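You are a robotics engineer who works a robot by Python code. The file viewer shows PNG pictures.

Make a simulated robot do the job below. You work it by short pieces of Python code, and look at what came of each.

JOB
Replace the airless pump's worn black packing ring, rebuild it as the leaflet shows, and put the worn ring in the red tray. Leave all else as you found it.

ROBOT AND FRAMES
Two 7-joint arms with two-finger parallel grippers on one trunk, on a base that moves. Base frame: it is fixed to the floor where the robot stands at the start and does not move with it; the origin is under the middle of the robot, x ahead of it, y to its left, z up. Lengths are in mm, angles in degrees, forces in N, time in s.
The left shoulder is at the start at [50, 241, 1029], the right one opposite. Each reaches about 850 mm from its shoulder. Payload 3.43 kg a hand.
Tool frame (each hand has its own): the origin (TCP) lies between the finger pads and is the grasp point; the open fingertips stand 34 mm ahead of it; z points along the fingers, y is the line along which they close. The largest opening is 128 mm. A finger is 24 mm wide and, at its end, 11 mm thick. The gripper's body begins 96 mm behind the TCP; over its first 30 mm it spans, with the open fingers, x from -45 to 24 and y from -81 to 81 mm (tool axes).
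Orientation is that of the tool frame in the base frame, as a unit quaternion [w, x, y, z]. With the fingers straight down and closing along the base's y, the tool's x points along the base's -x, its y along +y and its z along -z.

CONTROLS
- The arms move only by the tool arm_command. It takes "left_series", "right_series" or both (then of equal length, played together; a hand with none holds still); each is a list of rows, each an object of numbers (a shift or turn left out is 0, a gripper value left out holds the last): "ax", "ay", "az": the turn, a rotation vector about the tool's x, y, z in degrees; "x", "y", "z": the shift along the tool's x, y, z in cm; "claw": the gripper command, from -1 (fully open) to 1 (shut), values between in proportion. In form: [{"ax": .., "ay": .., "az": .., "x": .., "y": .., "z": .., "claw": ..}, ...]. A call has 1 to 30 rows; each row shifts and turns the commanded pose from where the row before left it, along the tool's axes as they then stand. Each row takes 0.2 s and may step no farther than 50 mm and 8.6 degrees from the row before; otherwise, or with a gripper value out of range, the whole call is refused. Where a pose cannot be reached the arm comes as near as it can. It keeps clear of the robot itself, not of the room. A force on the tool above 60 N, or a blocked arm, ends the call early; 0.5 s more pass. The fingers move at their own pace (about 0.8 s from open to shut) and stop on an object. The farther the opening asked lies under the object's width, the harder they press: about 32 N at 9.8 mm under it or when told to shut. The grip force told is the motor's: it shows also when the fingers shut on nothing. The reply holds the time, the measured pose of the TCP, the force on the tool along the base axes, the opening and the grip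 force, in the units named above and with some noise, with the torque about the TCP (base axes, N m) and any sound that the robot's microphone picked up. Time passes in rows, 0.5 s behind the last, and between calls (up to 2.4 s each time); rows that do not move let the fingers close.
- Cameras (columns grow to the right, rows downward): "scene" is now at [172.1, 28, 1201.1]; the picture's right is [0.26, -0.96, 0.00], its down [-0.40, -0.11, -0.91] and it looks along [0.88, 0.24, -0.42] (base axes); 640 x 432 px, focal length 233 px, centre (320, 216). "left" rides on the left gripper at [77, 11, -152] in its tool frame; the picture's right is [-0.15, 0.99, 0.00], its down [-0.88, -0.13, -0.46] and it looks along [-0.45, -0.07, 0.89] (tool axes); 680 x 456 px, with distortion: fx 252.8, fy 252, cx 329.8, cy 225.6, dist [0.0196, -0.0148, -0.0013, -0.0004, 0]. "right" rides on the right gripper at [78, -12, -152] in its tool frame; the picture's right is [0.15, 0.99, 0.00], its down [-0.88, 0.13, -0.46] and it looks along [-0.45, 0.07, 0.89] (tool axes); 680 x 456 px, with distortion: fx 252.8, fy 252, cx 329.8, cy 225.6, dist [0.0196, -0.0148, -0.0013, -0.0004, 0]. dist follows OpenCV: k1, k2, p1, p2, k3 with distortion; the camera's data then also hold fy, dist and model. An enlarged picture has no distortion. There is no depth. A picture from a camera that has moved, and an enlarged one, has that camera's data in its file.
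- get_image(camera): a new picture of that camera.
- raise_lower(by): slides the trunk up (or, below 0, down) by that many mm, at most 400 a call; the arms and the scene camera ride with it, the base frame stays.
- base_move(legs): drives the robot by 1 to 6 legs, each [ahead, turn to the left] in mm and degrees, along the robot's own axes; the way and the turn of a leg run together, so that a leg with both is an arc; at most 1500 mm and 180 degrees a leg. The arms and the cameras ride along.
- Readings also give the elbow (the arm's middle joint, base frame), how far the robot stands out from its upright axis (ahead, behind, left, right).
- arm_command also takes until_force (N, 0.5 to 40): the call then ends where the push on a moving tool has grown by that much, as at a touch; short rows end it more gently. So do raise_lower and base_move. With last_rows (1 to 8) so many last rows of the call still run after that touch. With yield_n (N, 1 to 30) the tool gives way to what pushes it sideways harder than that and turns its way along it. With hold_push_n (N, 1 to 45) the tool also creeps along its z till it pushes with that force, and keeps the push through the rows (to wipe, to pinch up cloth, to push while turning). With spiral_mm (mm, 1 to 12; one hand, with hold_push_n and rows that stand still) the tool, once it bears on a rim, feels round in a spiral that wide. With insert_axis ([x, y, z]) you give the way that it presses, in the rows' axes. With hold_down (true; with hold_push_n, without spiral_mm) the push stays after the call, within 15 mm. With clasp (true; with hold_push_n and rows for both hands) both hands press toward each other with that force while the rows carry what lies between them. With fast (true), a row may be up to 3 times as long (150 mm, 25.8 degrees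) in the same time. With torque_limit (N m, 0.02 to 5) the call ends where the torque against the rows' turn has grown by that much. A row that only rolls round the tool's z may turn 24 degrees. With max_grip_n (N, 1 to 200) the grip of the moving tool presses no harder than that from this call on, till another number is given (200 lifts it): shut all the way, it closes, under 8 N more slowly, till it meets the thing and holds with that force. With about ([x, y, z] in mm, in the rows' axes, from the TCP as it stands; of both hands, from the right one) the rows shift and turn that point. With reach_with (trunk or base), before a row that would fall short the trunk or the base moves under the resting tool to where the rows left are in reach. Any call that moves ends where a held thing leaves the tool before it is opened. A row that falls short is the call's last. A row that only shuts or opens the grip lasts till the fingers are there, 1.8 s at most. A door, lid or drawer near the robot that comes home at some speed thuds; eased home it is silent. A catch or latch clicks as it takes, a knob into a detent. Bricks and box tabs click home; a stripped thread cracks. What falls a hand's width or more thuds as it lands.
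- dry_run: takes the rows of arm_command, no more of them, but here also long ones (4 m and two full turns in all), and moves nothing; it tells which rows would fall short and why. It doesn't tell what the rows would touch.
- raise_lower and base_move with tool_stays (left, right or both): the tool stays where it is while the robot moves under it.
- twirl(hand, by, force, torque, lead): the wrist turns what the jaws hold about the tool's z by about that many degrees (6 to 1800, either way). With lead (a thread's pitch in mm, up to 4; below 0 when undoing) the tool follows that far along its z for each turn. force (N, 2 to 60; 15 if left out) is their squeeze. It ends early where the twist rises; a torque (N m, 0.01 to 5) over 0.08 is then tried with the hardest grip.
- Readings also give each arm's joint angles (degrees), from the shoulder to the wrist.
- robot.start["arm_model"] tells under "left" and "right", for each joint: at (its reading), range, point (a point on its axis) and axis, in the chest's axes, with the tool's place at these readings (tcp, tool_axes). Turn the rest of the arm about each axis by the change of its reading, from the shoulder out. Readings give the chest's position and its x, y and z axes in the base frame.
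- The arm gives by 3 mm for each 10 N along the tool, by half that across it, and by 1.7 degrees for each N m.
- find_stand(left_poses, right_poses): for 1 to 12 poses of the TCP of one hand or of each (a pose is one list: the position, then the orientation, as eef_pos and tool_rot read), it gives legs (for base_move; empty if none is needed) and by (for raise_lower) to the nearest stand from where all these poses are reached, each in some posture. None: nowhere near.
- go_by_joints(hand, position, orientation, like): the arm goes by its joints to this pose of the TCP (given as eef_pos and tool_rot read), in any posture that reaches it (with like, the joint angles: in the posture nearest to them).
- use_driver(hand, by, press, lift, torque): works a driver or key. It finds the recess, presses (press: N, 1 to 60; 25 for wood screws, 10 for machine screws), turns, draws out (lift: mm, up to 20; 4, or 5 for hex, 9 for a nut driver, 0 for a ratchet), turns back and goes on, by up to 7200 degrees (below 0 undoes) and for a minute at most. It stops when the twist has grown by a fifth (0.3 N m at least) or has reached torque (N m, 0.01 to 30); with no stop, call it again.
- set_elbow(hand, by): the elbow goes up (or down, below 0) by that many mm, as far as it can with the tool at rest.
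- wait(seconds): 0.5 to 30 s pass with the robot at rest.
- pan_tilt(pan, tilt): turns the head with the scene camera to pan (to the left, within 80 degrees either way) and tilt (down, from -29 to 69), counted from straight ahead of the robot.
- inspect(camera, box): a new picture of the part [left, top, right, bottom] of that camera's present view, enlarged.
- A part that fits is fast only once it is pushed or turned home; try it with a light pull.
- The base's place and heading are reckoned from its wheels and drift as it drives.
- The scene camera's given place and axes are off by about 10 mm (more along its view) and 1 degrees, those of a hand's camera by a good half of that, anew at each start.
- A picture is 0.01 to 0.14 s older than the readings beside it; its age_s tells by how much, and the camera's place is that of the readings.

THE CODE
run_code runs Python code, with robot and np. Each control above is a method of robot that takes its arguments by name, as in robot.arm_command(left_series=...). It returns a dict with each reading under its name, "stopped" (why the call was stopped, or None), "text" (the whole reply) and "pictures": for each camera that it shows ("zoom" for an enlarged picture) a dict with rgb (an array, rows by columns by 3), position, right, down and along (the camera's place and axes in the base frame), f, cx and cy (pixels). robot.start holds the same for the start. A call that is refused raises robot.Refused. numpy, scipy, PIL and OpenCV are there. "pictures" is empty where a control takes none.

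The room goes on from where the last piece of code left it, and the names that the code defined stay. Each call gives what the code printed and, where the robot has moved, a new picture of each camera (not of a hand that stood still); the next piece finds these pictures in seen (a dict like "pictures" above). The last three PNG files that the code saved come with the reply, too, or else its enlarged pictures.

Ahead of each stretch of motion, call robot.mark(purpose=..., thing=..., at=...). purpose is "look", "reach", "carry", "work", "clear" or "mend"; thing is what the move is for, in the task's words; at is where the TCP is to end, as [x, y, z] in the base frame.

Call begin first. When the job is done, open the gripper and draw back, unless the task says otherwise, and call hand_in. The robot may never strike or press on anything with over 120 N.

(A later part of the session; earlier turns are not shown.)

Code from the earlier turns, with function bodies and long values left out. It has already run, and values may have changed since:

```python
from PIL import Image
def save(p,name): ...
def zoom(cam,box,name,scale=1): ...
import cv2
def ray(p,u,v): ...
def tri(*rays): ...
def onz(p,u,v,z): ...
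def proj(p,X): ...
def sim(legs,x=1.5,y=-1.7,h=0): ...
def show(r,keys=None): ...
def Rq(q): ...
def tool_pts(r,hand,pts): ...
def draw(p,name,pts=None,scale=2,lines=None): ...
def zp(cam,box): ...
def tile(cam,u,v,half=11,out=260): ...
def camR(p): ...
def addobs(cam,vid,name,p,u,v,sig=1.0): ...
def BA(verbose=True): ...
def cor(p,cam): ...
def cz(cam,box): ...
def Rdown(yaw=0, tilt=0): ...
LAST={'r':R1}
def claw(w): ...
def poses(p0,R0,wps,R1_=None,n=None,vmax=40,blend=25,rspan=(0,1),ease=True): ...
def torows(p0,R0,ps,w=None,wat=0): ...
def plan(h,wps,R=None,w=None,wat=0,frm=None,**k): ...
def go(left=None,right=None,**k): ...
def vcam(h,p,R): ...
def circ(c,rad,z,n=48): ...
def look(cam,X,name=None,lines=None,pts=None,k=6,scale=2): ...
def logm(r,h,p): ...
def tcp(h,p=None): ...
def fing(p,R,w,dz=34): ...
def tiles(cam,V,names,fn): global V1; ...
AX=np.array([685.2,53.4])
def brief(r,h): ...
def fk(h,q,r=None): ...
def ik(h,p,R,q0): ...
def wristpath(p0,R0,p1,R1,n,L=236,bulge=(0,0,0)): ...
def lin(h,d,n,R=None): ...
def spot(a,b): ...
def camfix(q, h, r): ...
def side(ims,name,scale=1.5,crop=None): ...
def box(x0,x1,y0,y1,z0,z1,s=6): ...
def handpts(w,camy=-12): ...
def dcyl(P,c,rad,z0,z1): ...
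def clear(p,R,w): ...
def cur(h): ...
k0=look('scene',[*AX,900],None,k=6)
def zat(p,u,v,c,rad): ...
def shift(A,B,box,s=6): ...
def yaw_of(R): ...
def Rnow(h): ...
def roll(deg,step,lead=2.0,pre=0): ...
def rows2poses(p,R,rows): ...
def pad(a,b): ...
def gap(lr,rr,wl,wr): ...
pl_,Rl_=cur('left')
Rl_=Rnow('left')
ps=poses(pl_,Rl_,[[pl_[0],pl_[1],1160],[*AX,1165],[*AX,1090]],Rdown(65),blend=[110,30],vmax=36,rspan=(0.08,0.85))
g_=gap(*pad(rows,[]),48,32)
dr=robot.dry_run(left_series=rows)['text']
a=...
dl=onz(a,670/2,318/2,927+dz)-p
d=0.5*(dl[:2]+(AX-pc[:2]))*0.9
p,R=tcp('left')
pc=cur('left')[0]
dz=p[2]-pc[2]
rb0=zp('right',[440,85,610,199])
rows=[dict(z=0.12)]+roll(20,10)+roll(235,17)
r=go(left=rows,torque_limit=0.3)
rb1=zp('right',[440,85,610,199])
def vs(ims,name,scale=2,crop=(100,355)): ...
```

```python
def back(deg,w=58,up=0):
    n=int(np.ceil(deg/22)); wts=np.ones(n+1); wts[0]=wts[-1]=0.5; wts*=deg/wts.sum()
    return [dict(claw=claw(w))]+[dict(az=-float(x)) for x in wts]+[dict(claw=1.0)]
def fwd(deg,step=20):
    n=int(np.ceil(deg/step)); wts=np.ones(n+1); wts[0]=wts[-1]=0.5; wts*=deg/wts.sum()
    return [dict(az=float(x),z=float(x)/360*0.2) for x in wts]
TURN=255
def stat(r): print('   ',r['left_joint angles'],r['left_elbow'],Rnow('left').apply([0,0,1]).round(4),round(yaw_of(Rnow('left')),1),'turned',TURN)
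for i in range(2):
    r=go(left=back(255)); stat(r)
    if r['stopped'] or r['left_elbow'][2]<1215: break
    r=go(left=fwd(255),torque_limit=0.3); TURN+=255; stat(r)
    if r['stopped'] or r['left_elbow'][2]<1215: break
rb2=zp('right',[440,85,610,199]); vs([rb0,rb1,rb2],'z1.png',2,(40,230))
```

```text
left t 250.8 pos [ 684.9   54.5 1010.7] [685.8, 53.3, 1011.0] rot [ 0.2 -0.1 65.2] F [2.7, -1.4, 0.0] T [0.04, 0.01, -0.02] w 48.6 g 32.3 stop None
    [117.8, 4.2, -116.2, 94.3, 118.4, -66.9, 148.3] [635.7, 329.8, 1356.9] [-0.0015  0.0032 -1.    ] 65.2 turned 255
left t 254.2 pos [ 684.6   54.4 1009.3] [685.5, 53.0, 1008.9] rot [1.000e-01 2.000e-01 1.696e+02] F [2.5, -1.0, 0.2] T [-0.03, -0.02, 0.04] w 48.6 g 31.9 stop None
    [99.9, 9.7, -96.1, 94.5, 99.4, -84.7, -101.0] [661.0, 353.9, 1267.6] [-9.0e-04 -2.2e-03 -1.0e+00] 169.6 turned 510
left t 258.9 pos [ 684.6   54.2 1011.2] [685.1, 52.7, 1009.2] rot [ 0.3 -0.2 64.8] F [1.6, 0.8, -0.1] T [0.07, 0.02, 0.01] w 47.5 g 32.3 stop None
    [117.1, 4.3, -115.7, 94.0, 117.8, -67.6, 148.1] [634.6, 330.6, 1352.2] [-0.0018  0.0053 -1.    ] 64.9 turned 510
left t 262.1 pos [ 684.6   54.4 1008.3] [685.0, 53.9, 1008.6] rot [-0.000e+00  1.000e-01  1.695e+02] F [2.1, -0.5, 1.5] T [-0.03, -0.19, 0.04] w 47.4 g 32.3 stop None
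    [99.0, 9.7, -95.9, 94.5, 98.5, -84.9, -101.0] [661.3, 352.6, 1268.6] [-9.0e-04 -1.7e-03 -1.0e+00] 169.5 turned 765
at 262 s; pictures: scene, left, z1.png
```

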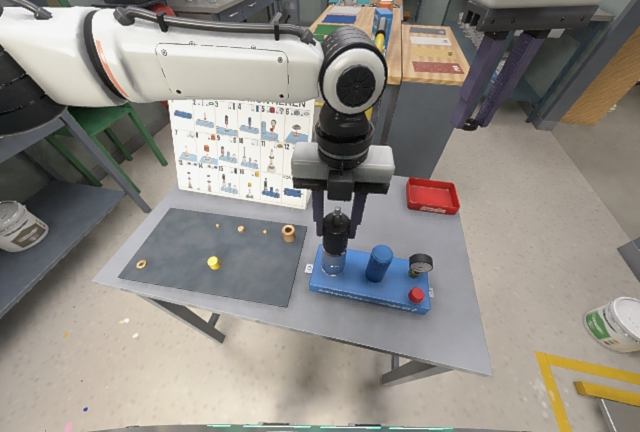

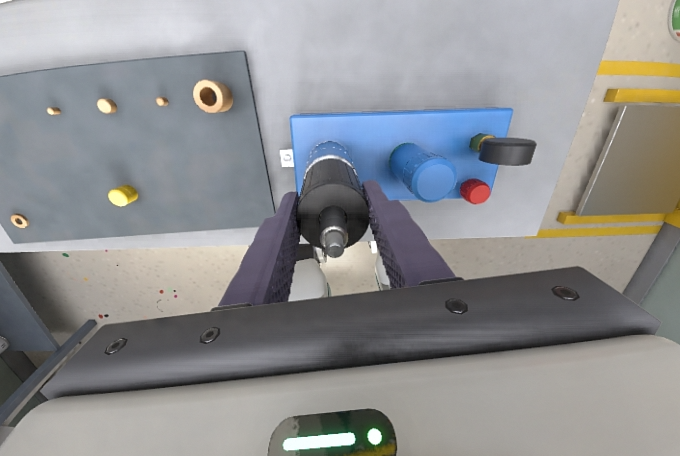

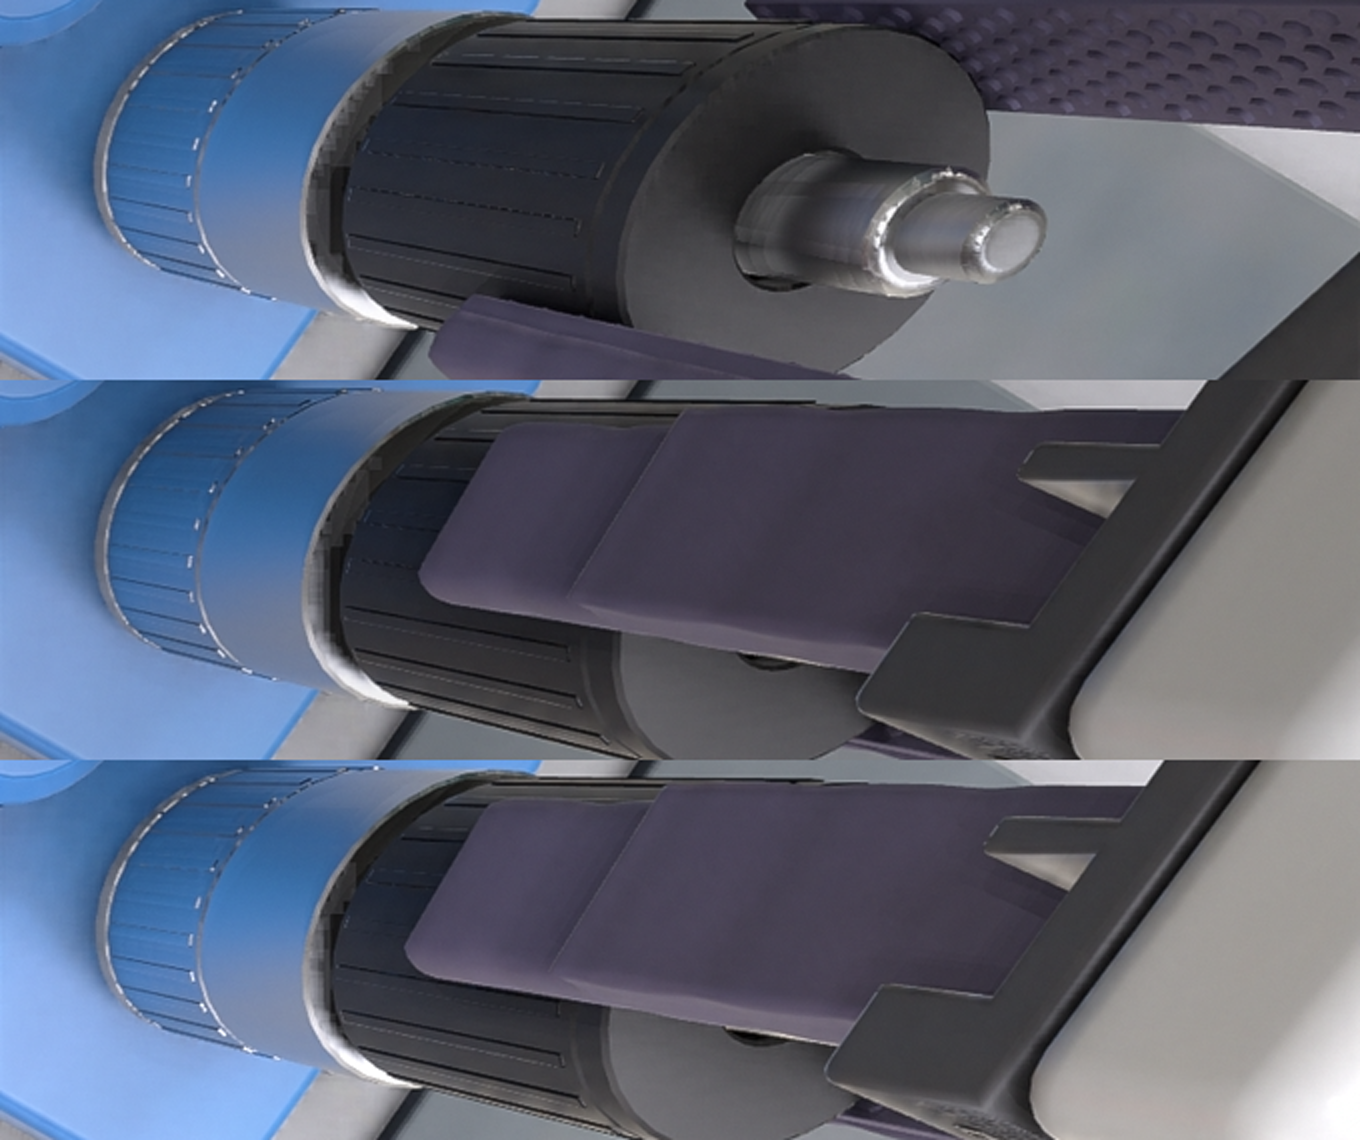

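```python
r=go(left=back(255)); stat(r)
r=go(left=fwd(240,18),torque_limit=0.25); TURN+=240; stat(r)
rb3=zp('right',[440,85,610,199])
if not r['stopped'] and abs(r['left_ft_torque'][2])<0.12:
    r=go(left=back(215)); stat(r); y0=yaw_of(Rnow('left')); rb4=zp('right',[440,85,610,199]); kS0=look('scene',[*AX,900],None,k=6)
    r=go(left=roll(40,8)+roll(100,4),torque_limit=0.3); TURN+=(y0-yaw_of(Rnow('left')))%360; stat(r)
rb5=zp('right',[440,85,610,199]); vs([rb0,rb3,rb5],'z1.png',2,(40,230))
kS1=look('scene',[*AX,900],None,k=6); side([k0,kS1],'z2.png',2,(150,490))
```

```text
left t 266.6 pos [ 684.5   54.6 1009.1] [684.8, 53.9, 1008.6] rot [ 0.2 -0.2 65.1] F [3.3, -0.2, 0.4] T [0.01, 0.03, 0.02] w 48.6 g 32.1 stop None
    [116.8, 4.6, -115.4, 94.3, 117.1, -67.7, 148.8] [634.0, 330.3, 1349.6] [ 1.0e-04  4.1e-03 -1.0e+00] 65.0 turned 765
left t 270.0 pos [ 684.6   54.8 1007.9] [685.5, 54.0, 1006.3] rot [ 1.000e-01 -2.000e-01 -1.754e+02] F [3.7, -0.3, 2.2] T [-0.2, 0.1, 0.06] w 48.6 g 31.5 stop None
    [99.8, 9.6, -96.7, 94.5, 99.3, -84.2, -85.9] [663.6, 353.8, 1270.0] [ 0.0016 -0.0022 -1.    ] -175.4 turned 1005
left t 274.2 pos [ 684.9   54.3 1007.4] [685.9, 53.1, 1006.6] rot [ 0.2  0.  40.1] F [-1.0, -0.2, 0.1] T [-0.01, 0.03, 0.01] w 48.3 g 31.7 stop None
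    [113.6, 5.8, -112.2, 94.2, 113.5, -70.5, 125.2] [642.0, 335.9, 1336.9] [-0.0015  0.0036 -1.    ] 40.0 turned 1005
left t 278.7 pos [ 684.6   54.5 1006.8] [685.8, 53.3, 1006.2] rot [  0.3   0.  -32. ] F [1.3, 1.1, -0.2] T [0.02, 0.0, -0.27] w 48.3 g 32.2 stop stopped in row 14 (left hand): the torque grew by the amount asked; the commanded pose is now the measured one
    ['stopped in row 14 (left hand): the torque grew by the amount asked; the commanded pose is now the measured one']
    [107.8, 7.9, -105.5, 94.4, 107.0, -76.5, 55.6] [655.0, 348.0, 1305.0] [ 0.0011  0.0044 -1.    ] -32.1 turned 1077.0996508565966
at 279 s; pictures: scene, left, z1.png, z2.png
```

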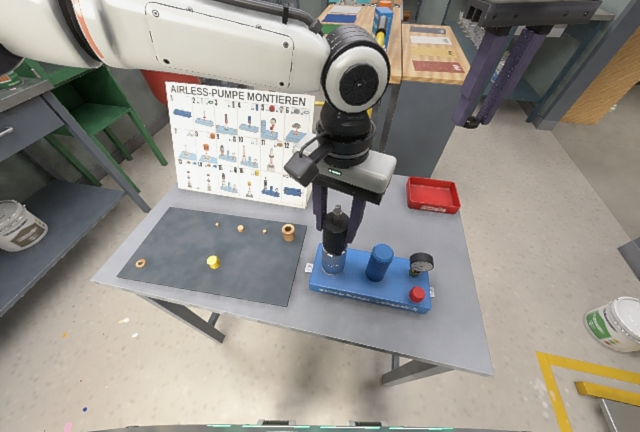

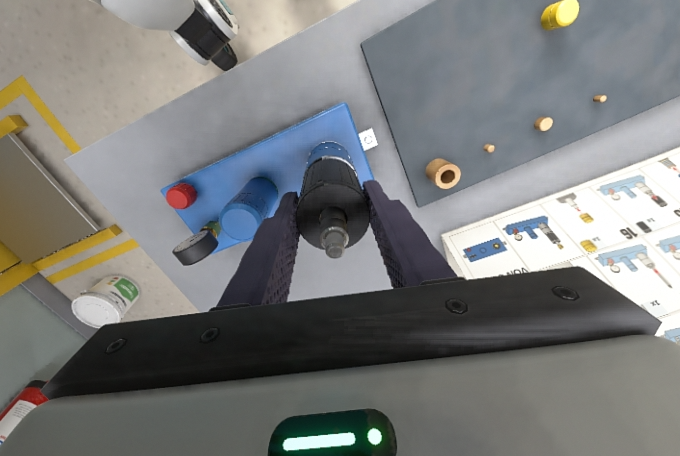

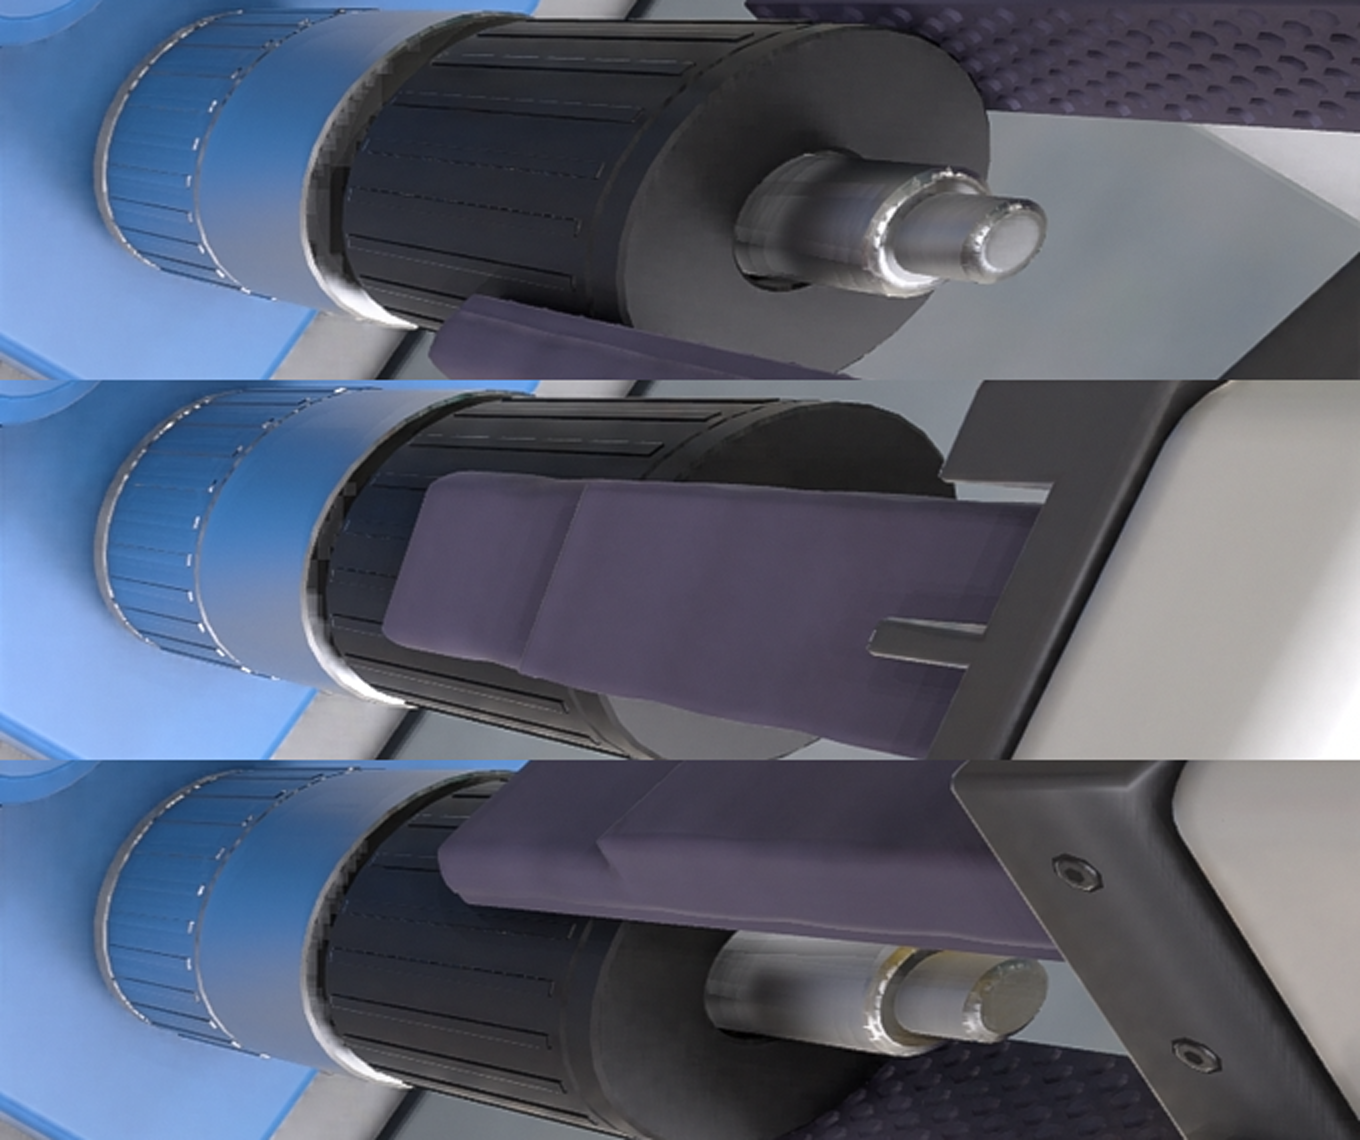

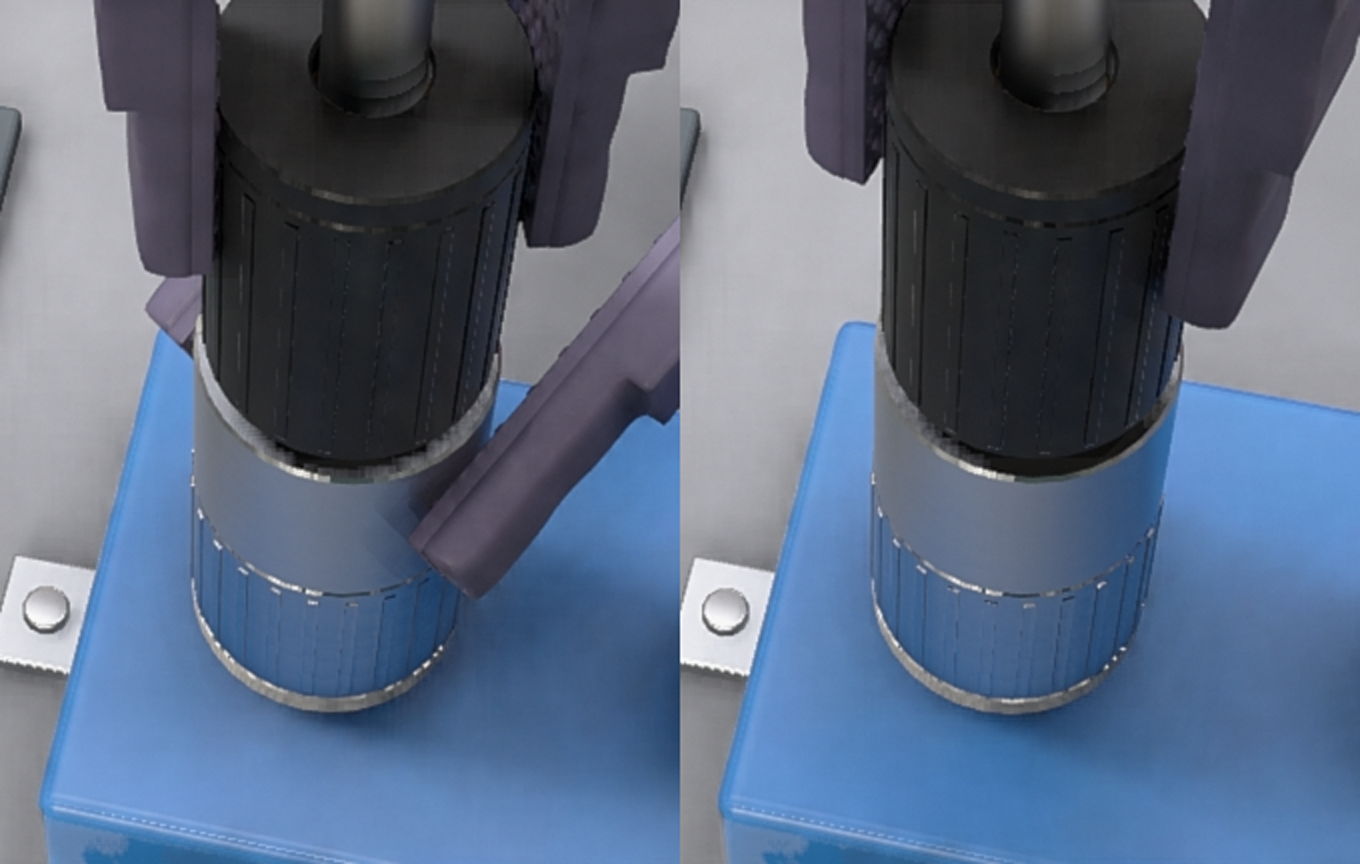

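```python
print(k0['position'],kS1['position'])
def edge(p,z,rad,span=12,dzs=3.0):
    # height at which the vertical brightness step is strongest on the side facing the camera
    g=cv2.GaussianBlur(cv2.cvtColor(np.asarray(p['rgb']).astype(np.uint8),cv2.COLOR_RGB2GRAY).astype(np.float32),(0,0),0.7)
    a0=np.arctan2(*(p['position'][:2]-AX)[::-1]); an=a0+np.radians(np.linspace(-span,span,25)); zs=z+np.arange(-dzs,dzs,0.05); pr=[]
    for zz in zs:
        uv=proj(p,np.stack([AX[0]+rad*np.cos(an),AX[1]+rad*np.sin(an),np.full(25,zz)],1)).astype(np.float32)-0.5
        pr.append(cv2.remap(g,uv[:,:1].copy(),uv[:,1:].copy(),cv2.INTER_CUBIC).mean())
    pr=np.array(pr); return round(float(zs[np.argmax(pr)]),2)
for nm,p in (('k0',k0),('now',kS1)):
    print(nm,'top',edge(p,1005.7,24),'lid line',edge(p,998.5,24),'cyl rim',edge(p,929.5,26),'knurl line',edge(p,887,26),'seal',edge(p,844,26,dzs=4))
side([k0,kS1],'z2.png',4,(245,410))
```

```text
[ 438.93849325  104.77040498 1333.44935018] [ 438.74090031  104.96724529 1329.74772663]
k0 top 1006.05 lid line 998.9 cyl rim 929.0 knurl line 889.15 seal 846.0
now top 1006.15 lid line 1000.3 cyl rim 928.95 knurl line 889.5 seal 846.9
at 279 s; pictures: z2.png
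```

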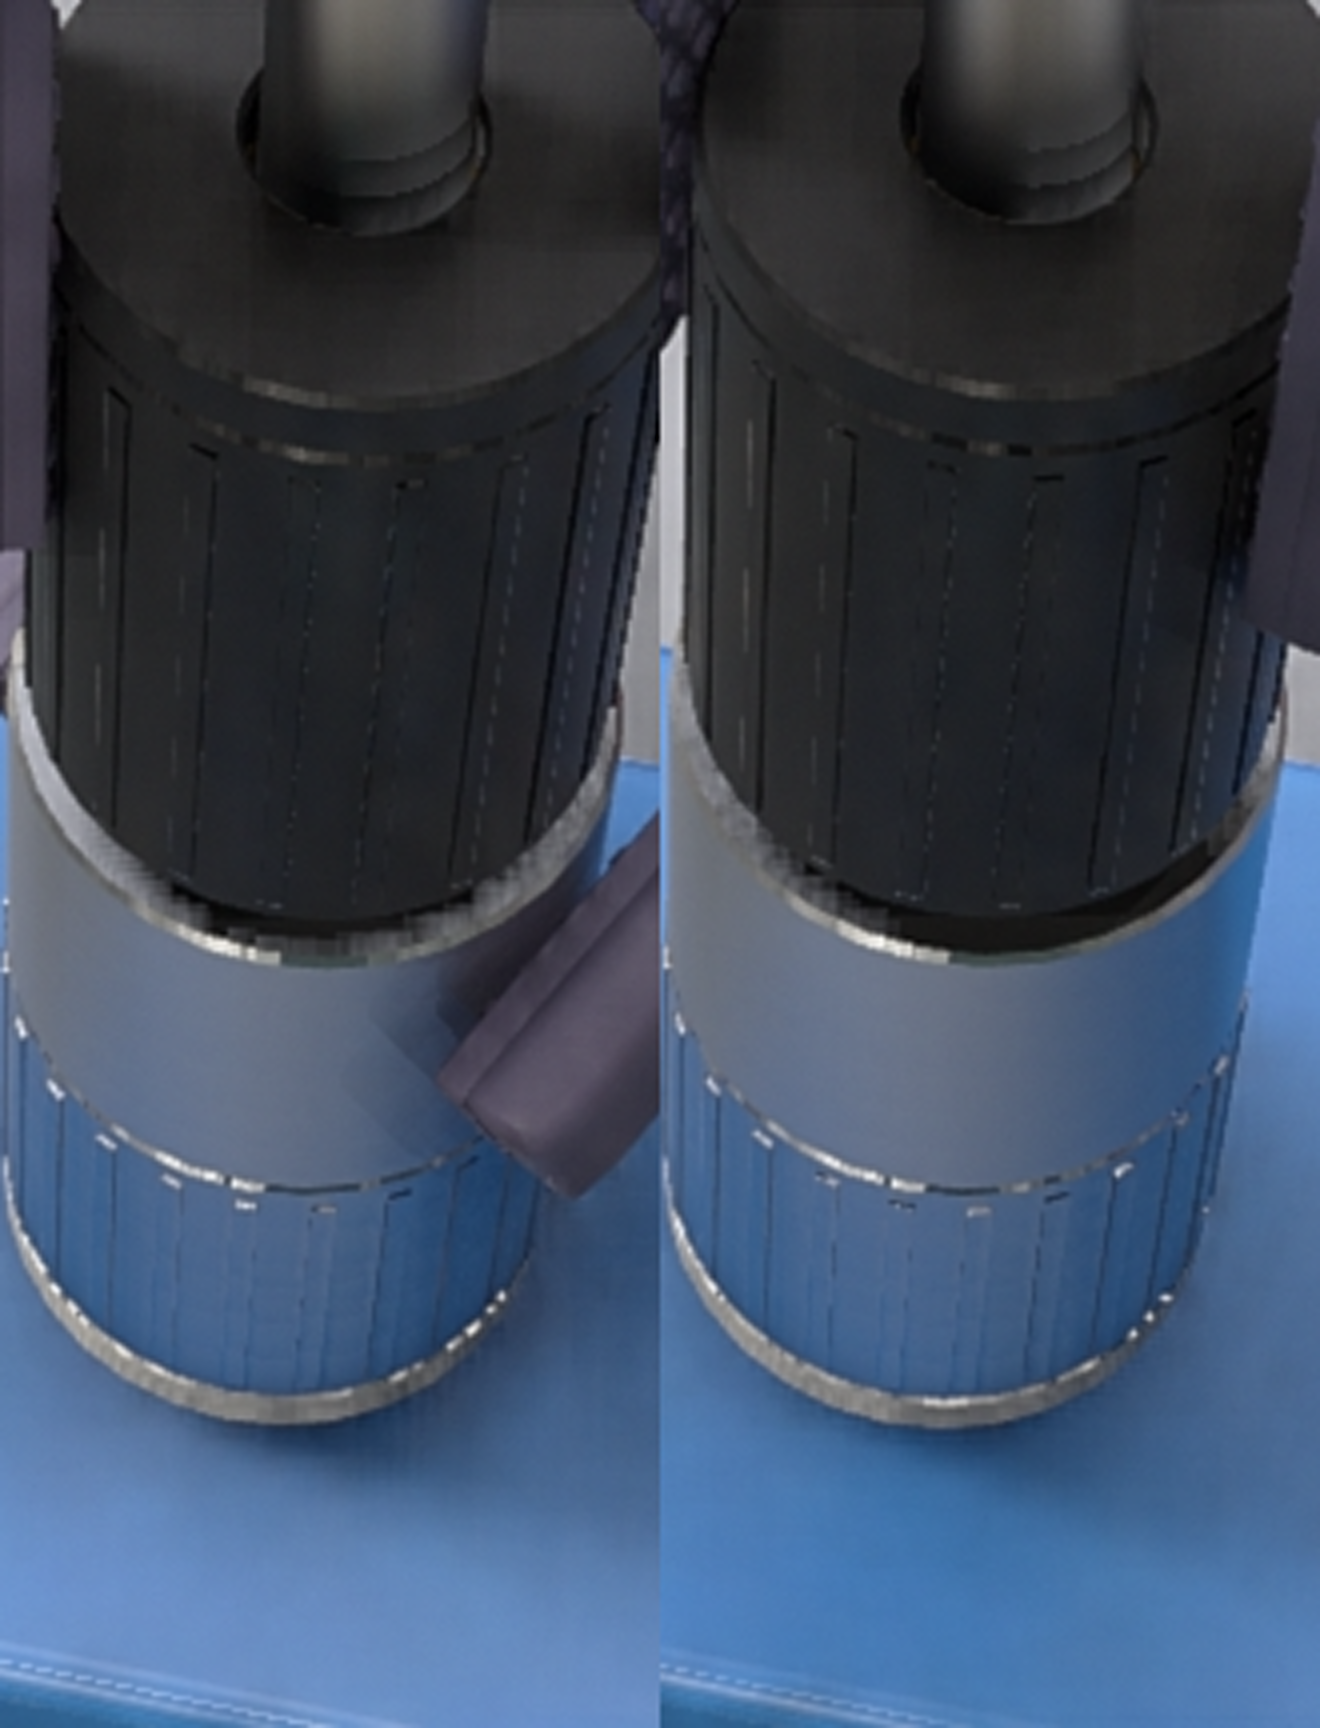

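```python
y0=yaw_of(Rnow('left'))
r=go(left=[dict(az=0.8)]*5+[dict(),dict()],torque_limit=0.8); print(y0-yaw_of(Rnow('left')))
kS2=look('scene',[*AX,900],None,k=6); side([kS1,kS2],'z2.png',2,(150,490))
```

```text
left t 280.5 pos [ 683.7   53.4 1006.3] [685.8, 53.3, 1006.2] rot [  0.2  -0.1 -34.9] F [-0.1, 0.3, -0.3] T [0.03, -0.01, 0.35] w 48.3 g 31.7 stop None
2.8509472190610694
at 281 s; pictures: scene, z2.png
```

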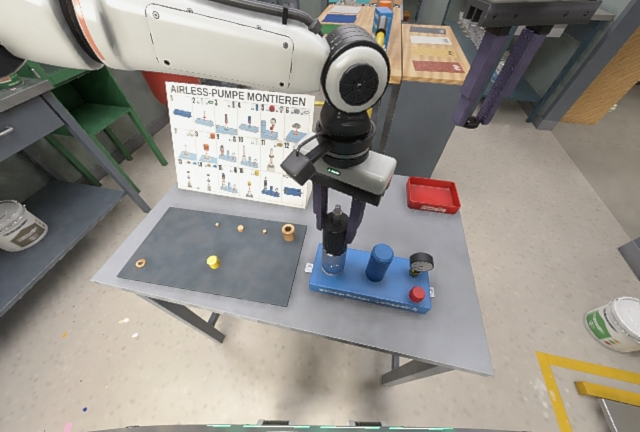

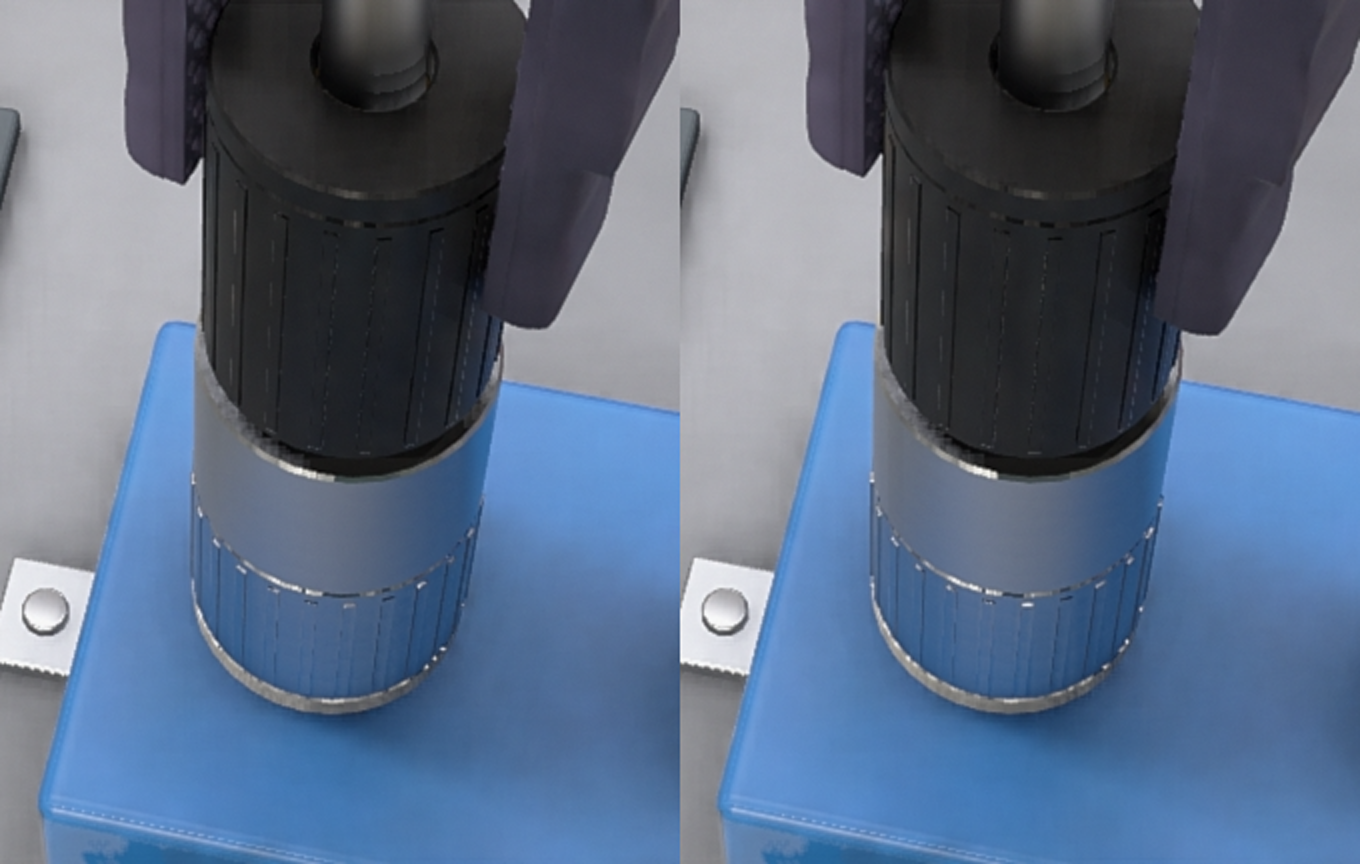

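```python
y0=yaw_of(Rnow('left'))
r=go(left=[dict(az=0.7)]*10+[dict(),dict()],torque_limit=0.2); print(y0-yaw_of(Rnow('left')))
kS3=look('scene',[*AX,900],None,k=6); side([kS2,kS3],'z2.png',2,(150,490))
```

```text
left t 283.3 pos [ 685.6   54.8 1006.1] [685.8, 53.3, 1006.2] rot [  0.3  -0.1 -41.5] F [-0.1, 0.8, 0.7] T [0.03, 0.03, 0.05] w 48.3 g 31.9 stop stopped in row 11 (left hand): the torque grew by the amount asked; the commanded pose is now the measured one
    ['stopped in row 11 (left hand): the torque grew by the amount asked; the commanded pose is now the measured one']
6.654629661956591
at 283 s; pictures: scene, left, z2.png
```

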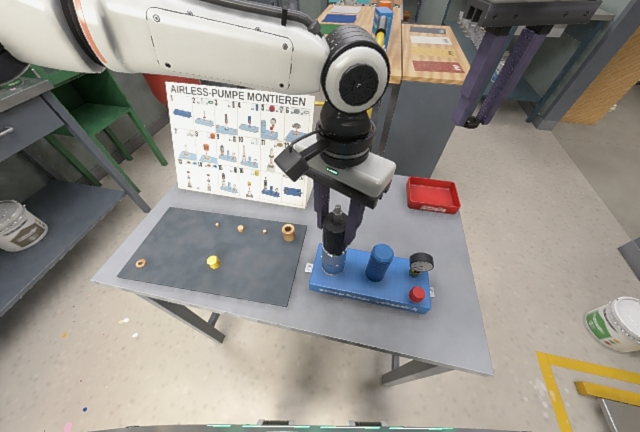

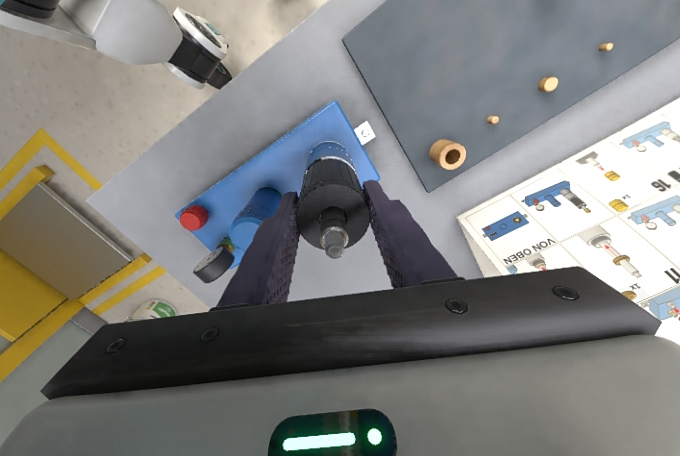

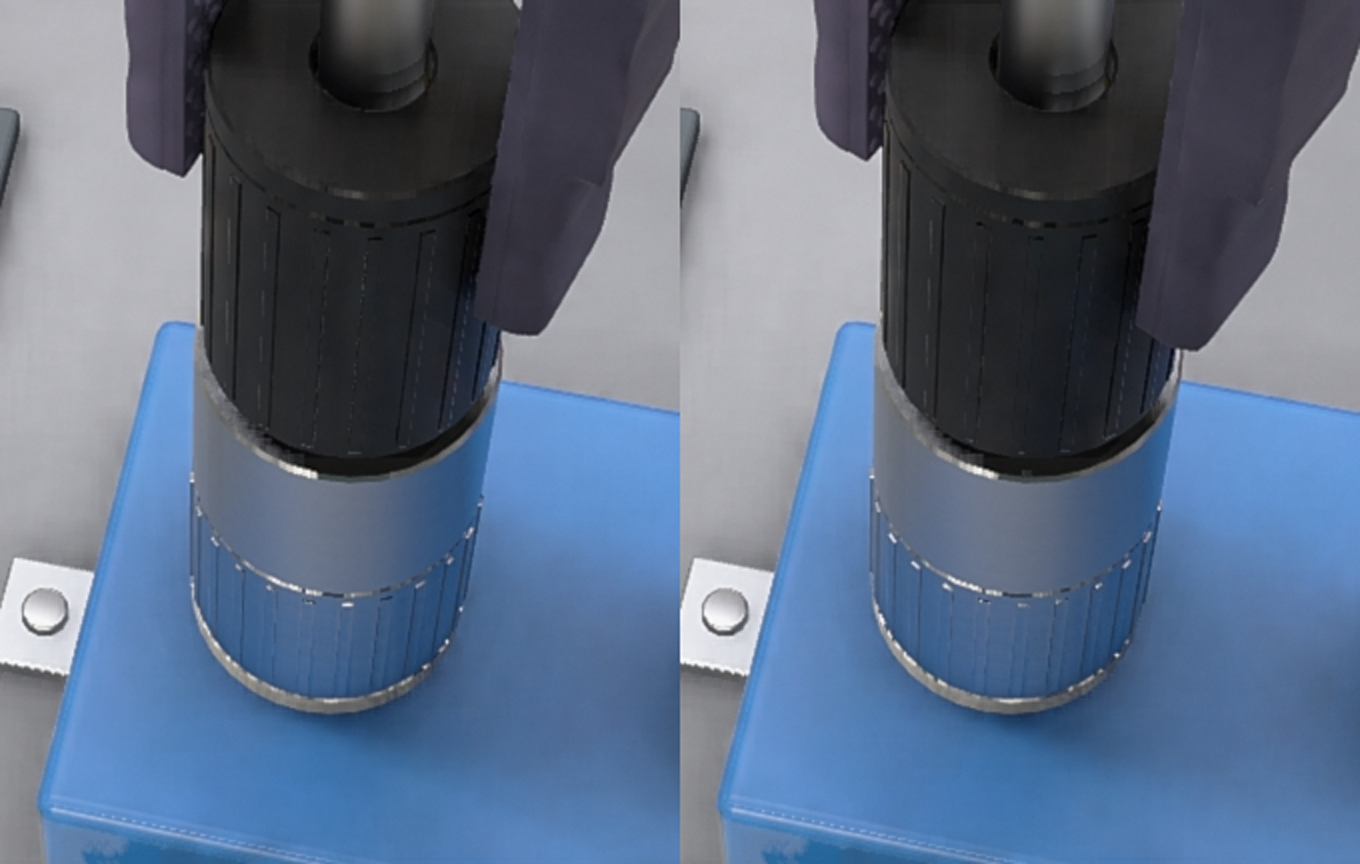

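```python
sc_=look('scene',[729,338,830],None,k=6)
CP=np.array([729.3,338.7])
robot.mark(purpose='reach',thing='yellow cap',at=[729,339,845])
pl_,Rl_=cur('left')
rows=[dict(claw=claw(62)),dict()]+plan('left',[[*pl_[:2],1115],[CP[0],CP[1],1080],[*CP,876]],Rdown(0),blend=[25,130],vmax=38,w=42,wat=5,rspan=(0.15,0.8))
r=go(left=rows)
p,R=tcp('left'); pc=cur('left')[0]; dz=p[2]-pc[2]
a=look('left',[*CP,830],'z1.png',[circ(p,10,831.7+dz),circ(p,12,807.7+dz)],k=6)
c=look('scene',[*AX,1000],'z3.png',[circ(AX,24.3,1005.7),circ(AX,4,1046.5)],k=6)
b=look('right',[*AX,1020],'z2.png',[circ(AX,24.3,1005.7),circ(AX,4,1046.5)],k=5)
```

```text
left t 288.0 pos [726.5 339.5 876. ] [726.8, 338.3, 877.3] rot [-0.1  0.1  0.2] F [0.1, 0.0, 0.5] T [-0.03, 0.03, 0.0] w 42.4 g 0.0 stop None
at 288 s; pictures: scene, left, z1.png, z3.png, z2.png
```

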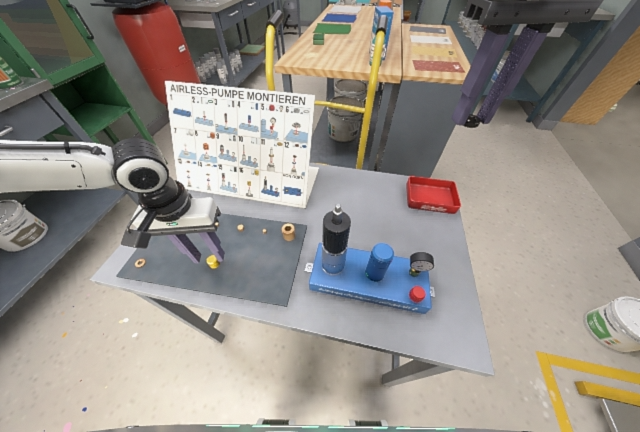

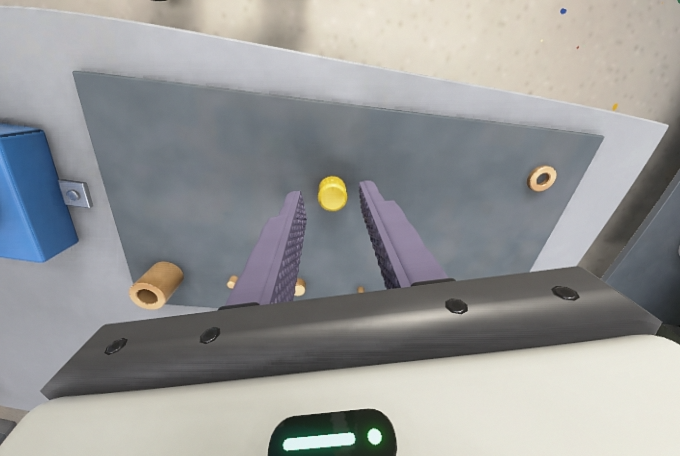

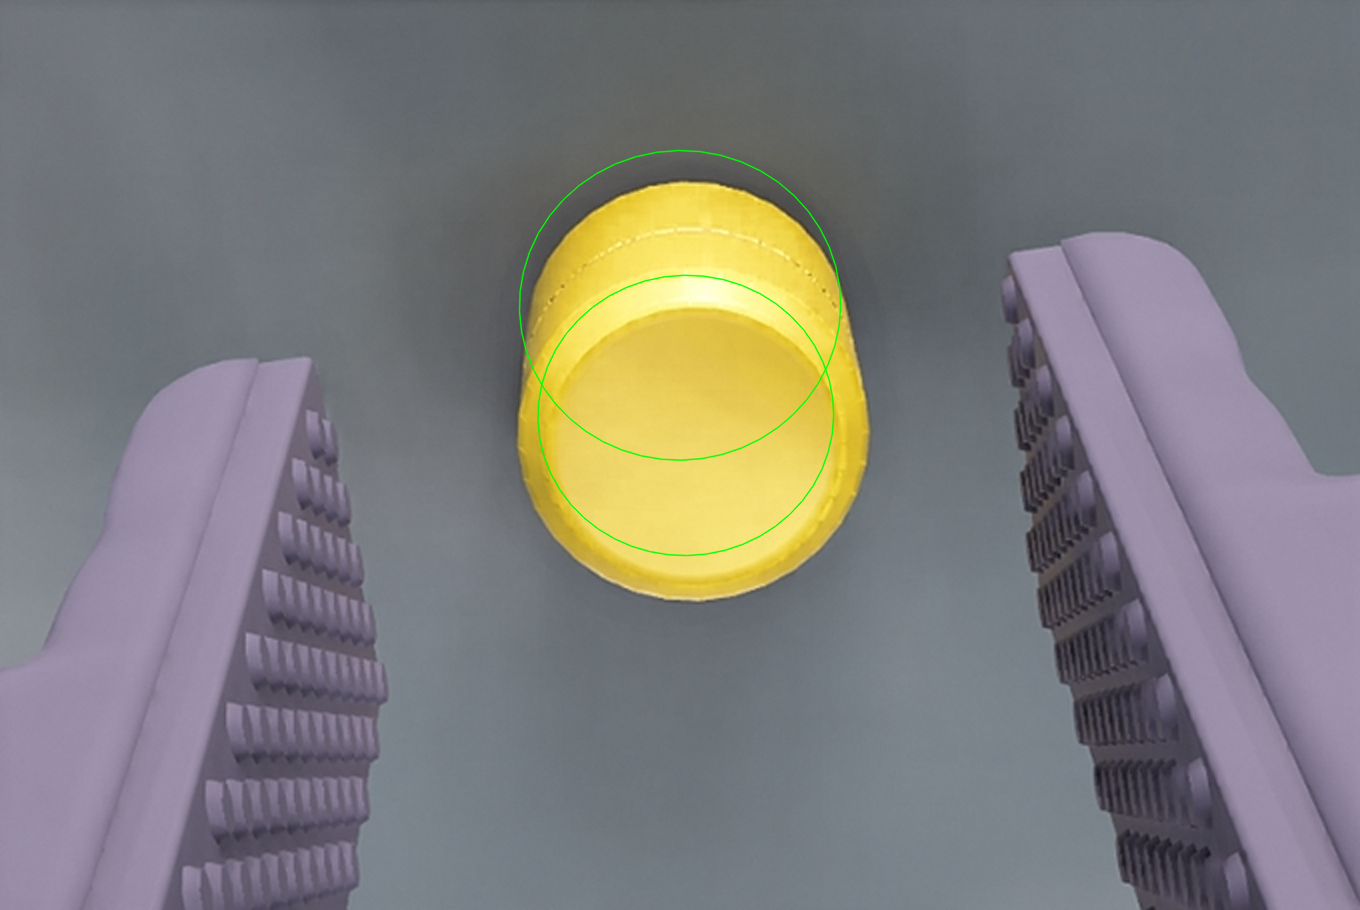

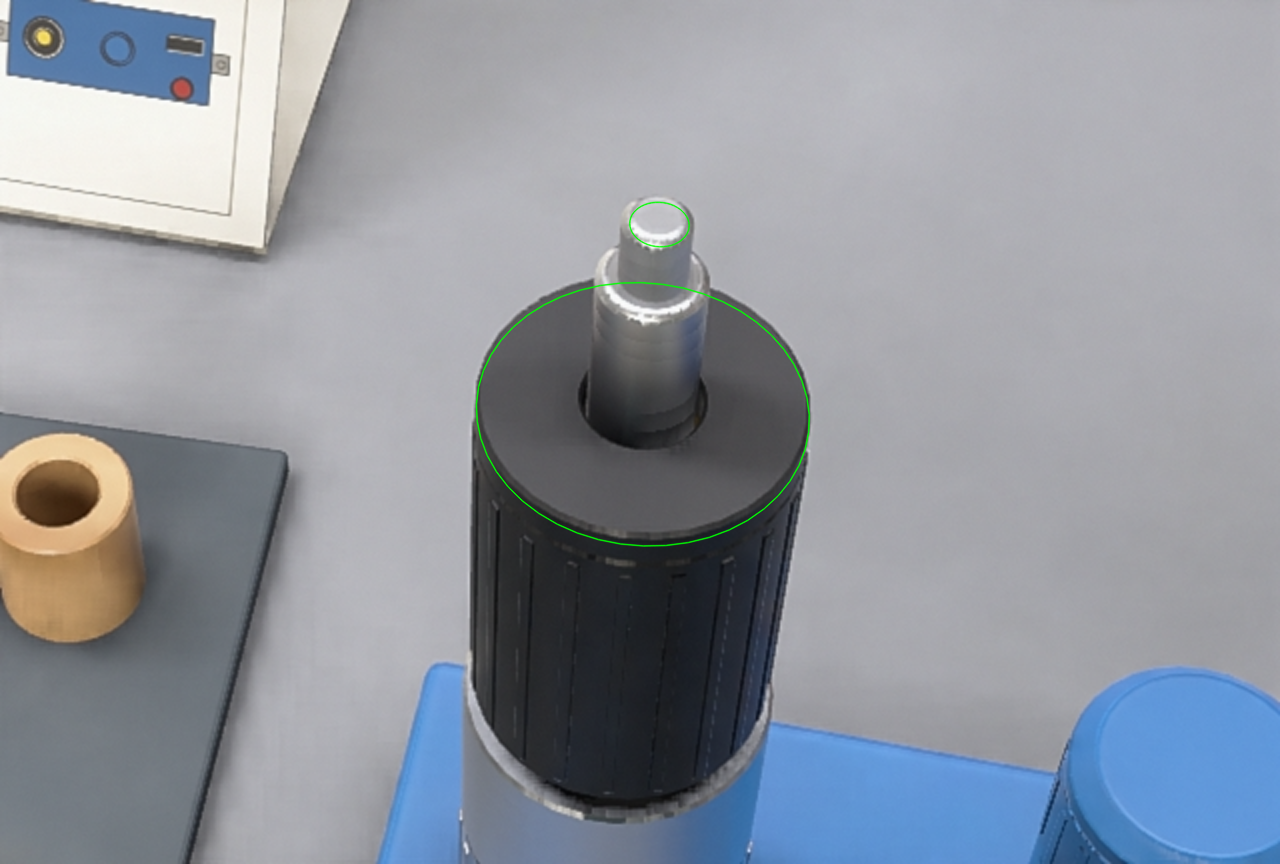

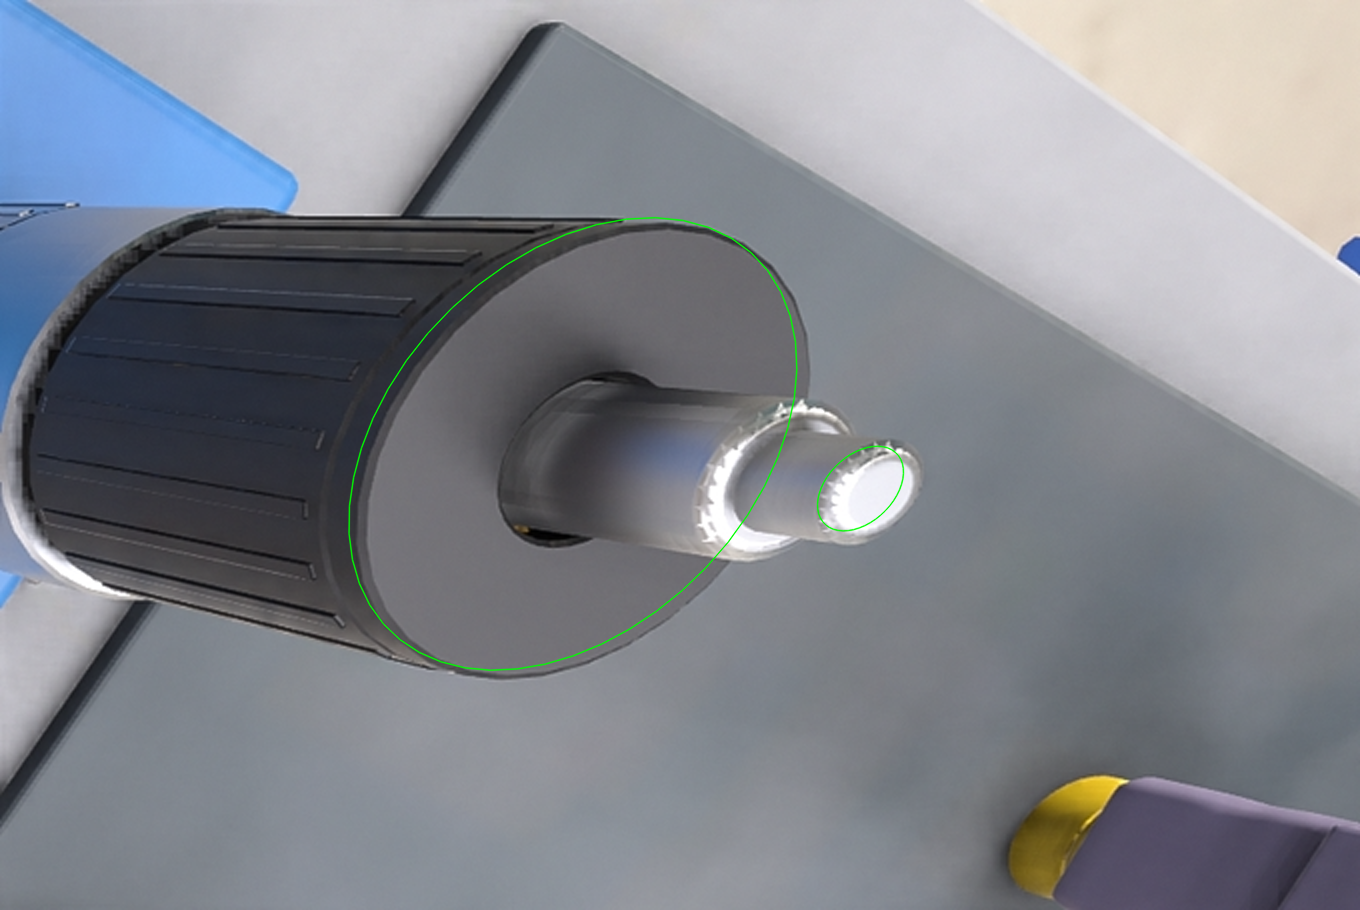

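```python
p,R=tcp('left'); pc=cur('left')[0]; dz=p[2]-pc[2]; print(p.round(1),pc.round(1),LAST['r']['t'],LAST['r']['left_grip_width'])
assert abs(pc[2]-877)<3 and LAST['r']['left_grip_width']>40
dl=onz(a,694/2,446/2,831.7+dz)-p; print(dl); h=844.3-pc[2]
robot.mark(purpose='reach',thing='yellow cap',at=[729,339,845])
rows=lin('left',[dl[0]*.85,dl[1]*.85,h*0.3],1)+lin('left',[0,0,h*.55],2)+lin('left',[0,0,h*.15],1)+[dict(claw=1.0)]
rows[1]['claw']=claw(34)
r=go(left=rows); CAPG=cur('left')
p,R=tcp('left'); pc=cur('left')[0]; dz=p[2]-pc[2]
a=look('left',[p[0],p[1],p[2]-22],'z1.png',[circ(p,10,831.7+dz),circ(p,12,807.7+dz)],k=6)
```

```text
[726.5 339.5 876. ] [726.7 338.5 877. ] 288.0 42.4
[  2.0941092    0.29070338 -45.35743172]
left t 289.7 pos [729.4 339.4 843.9] [729.6, 339.1, 843.6] rot [-0.2  0.1  0.3] F [-0.3, -1.5, -0.1] T [0.01, 0.0, -0.03] w 22.8 g 31.9 stop None
at 290 s; pictures: scene, left, z1.png
```

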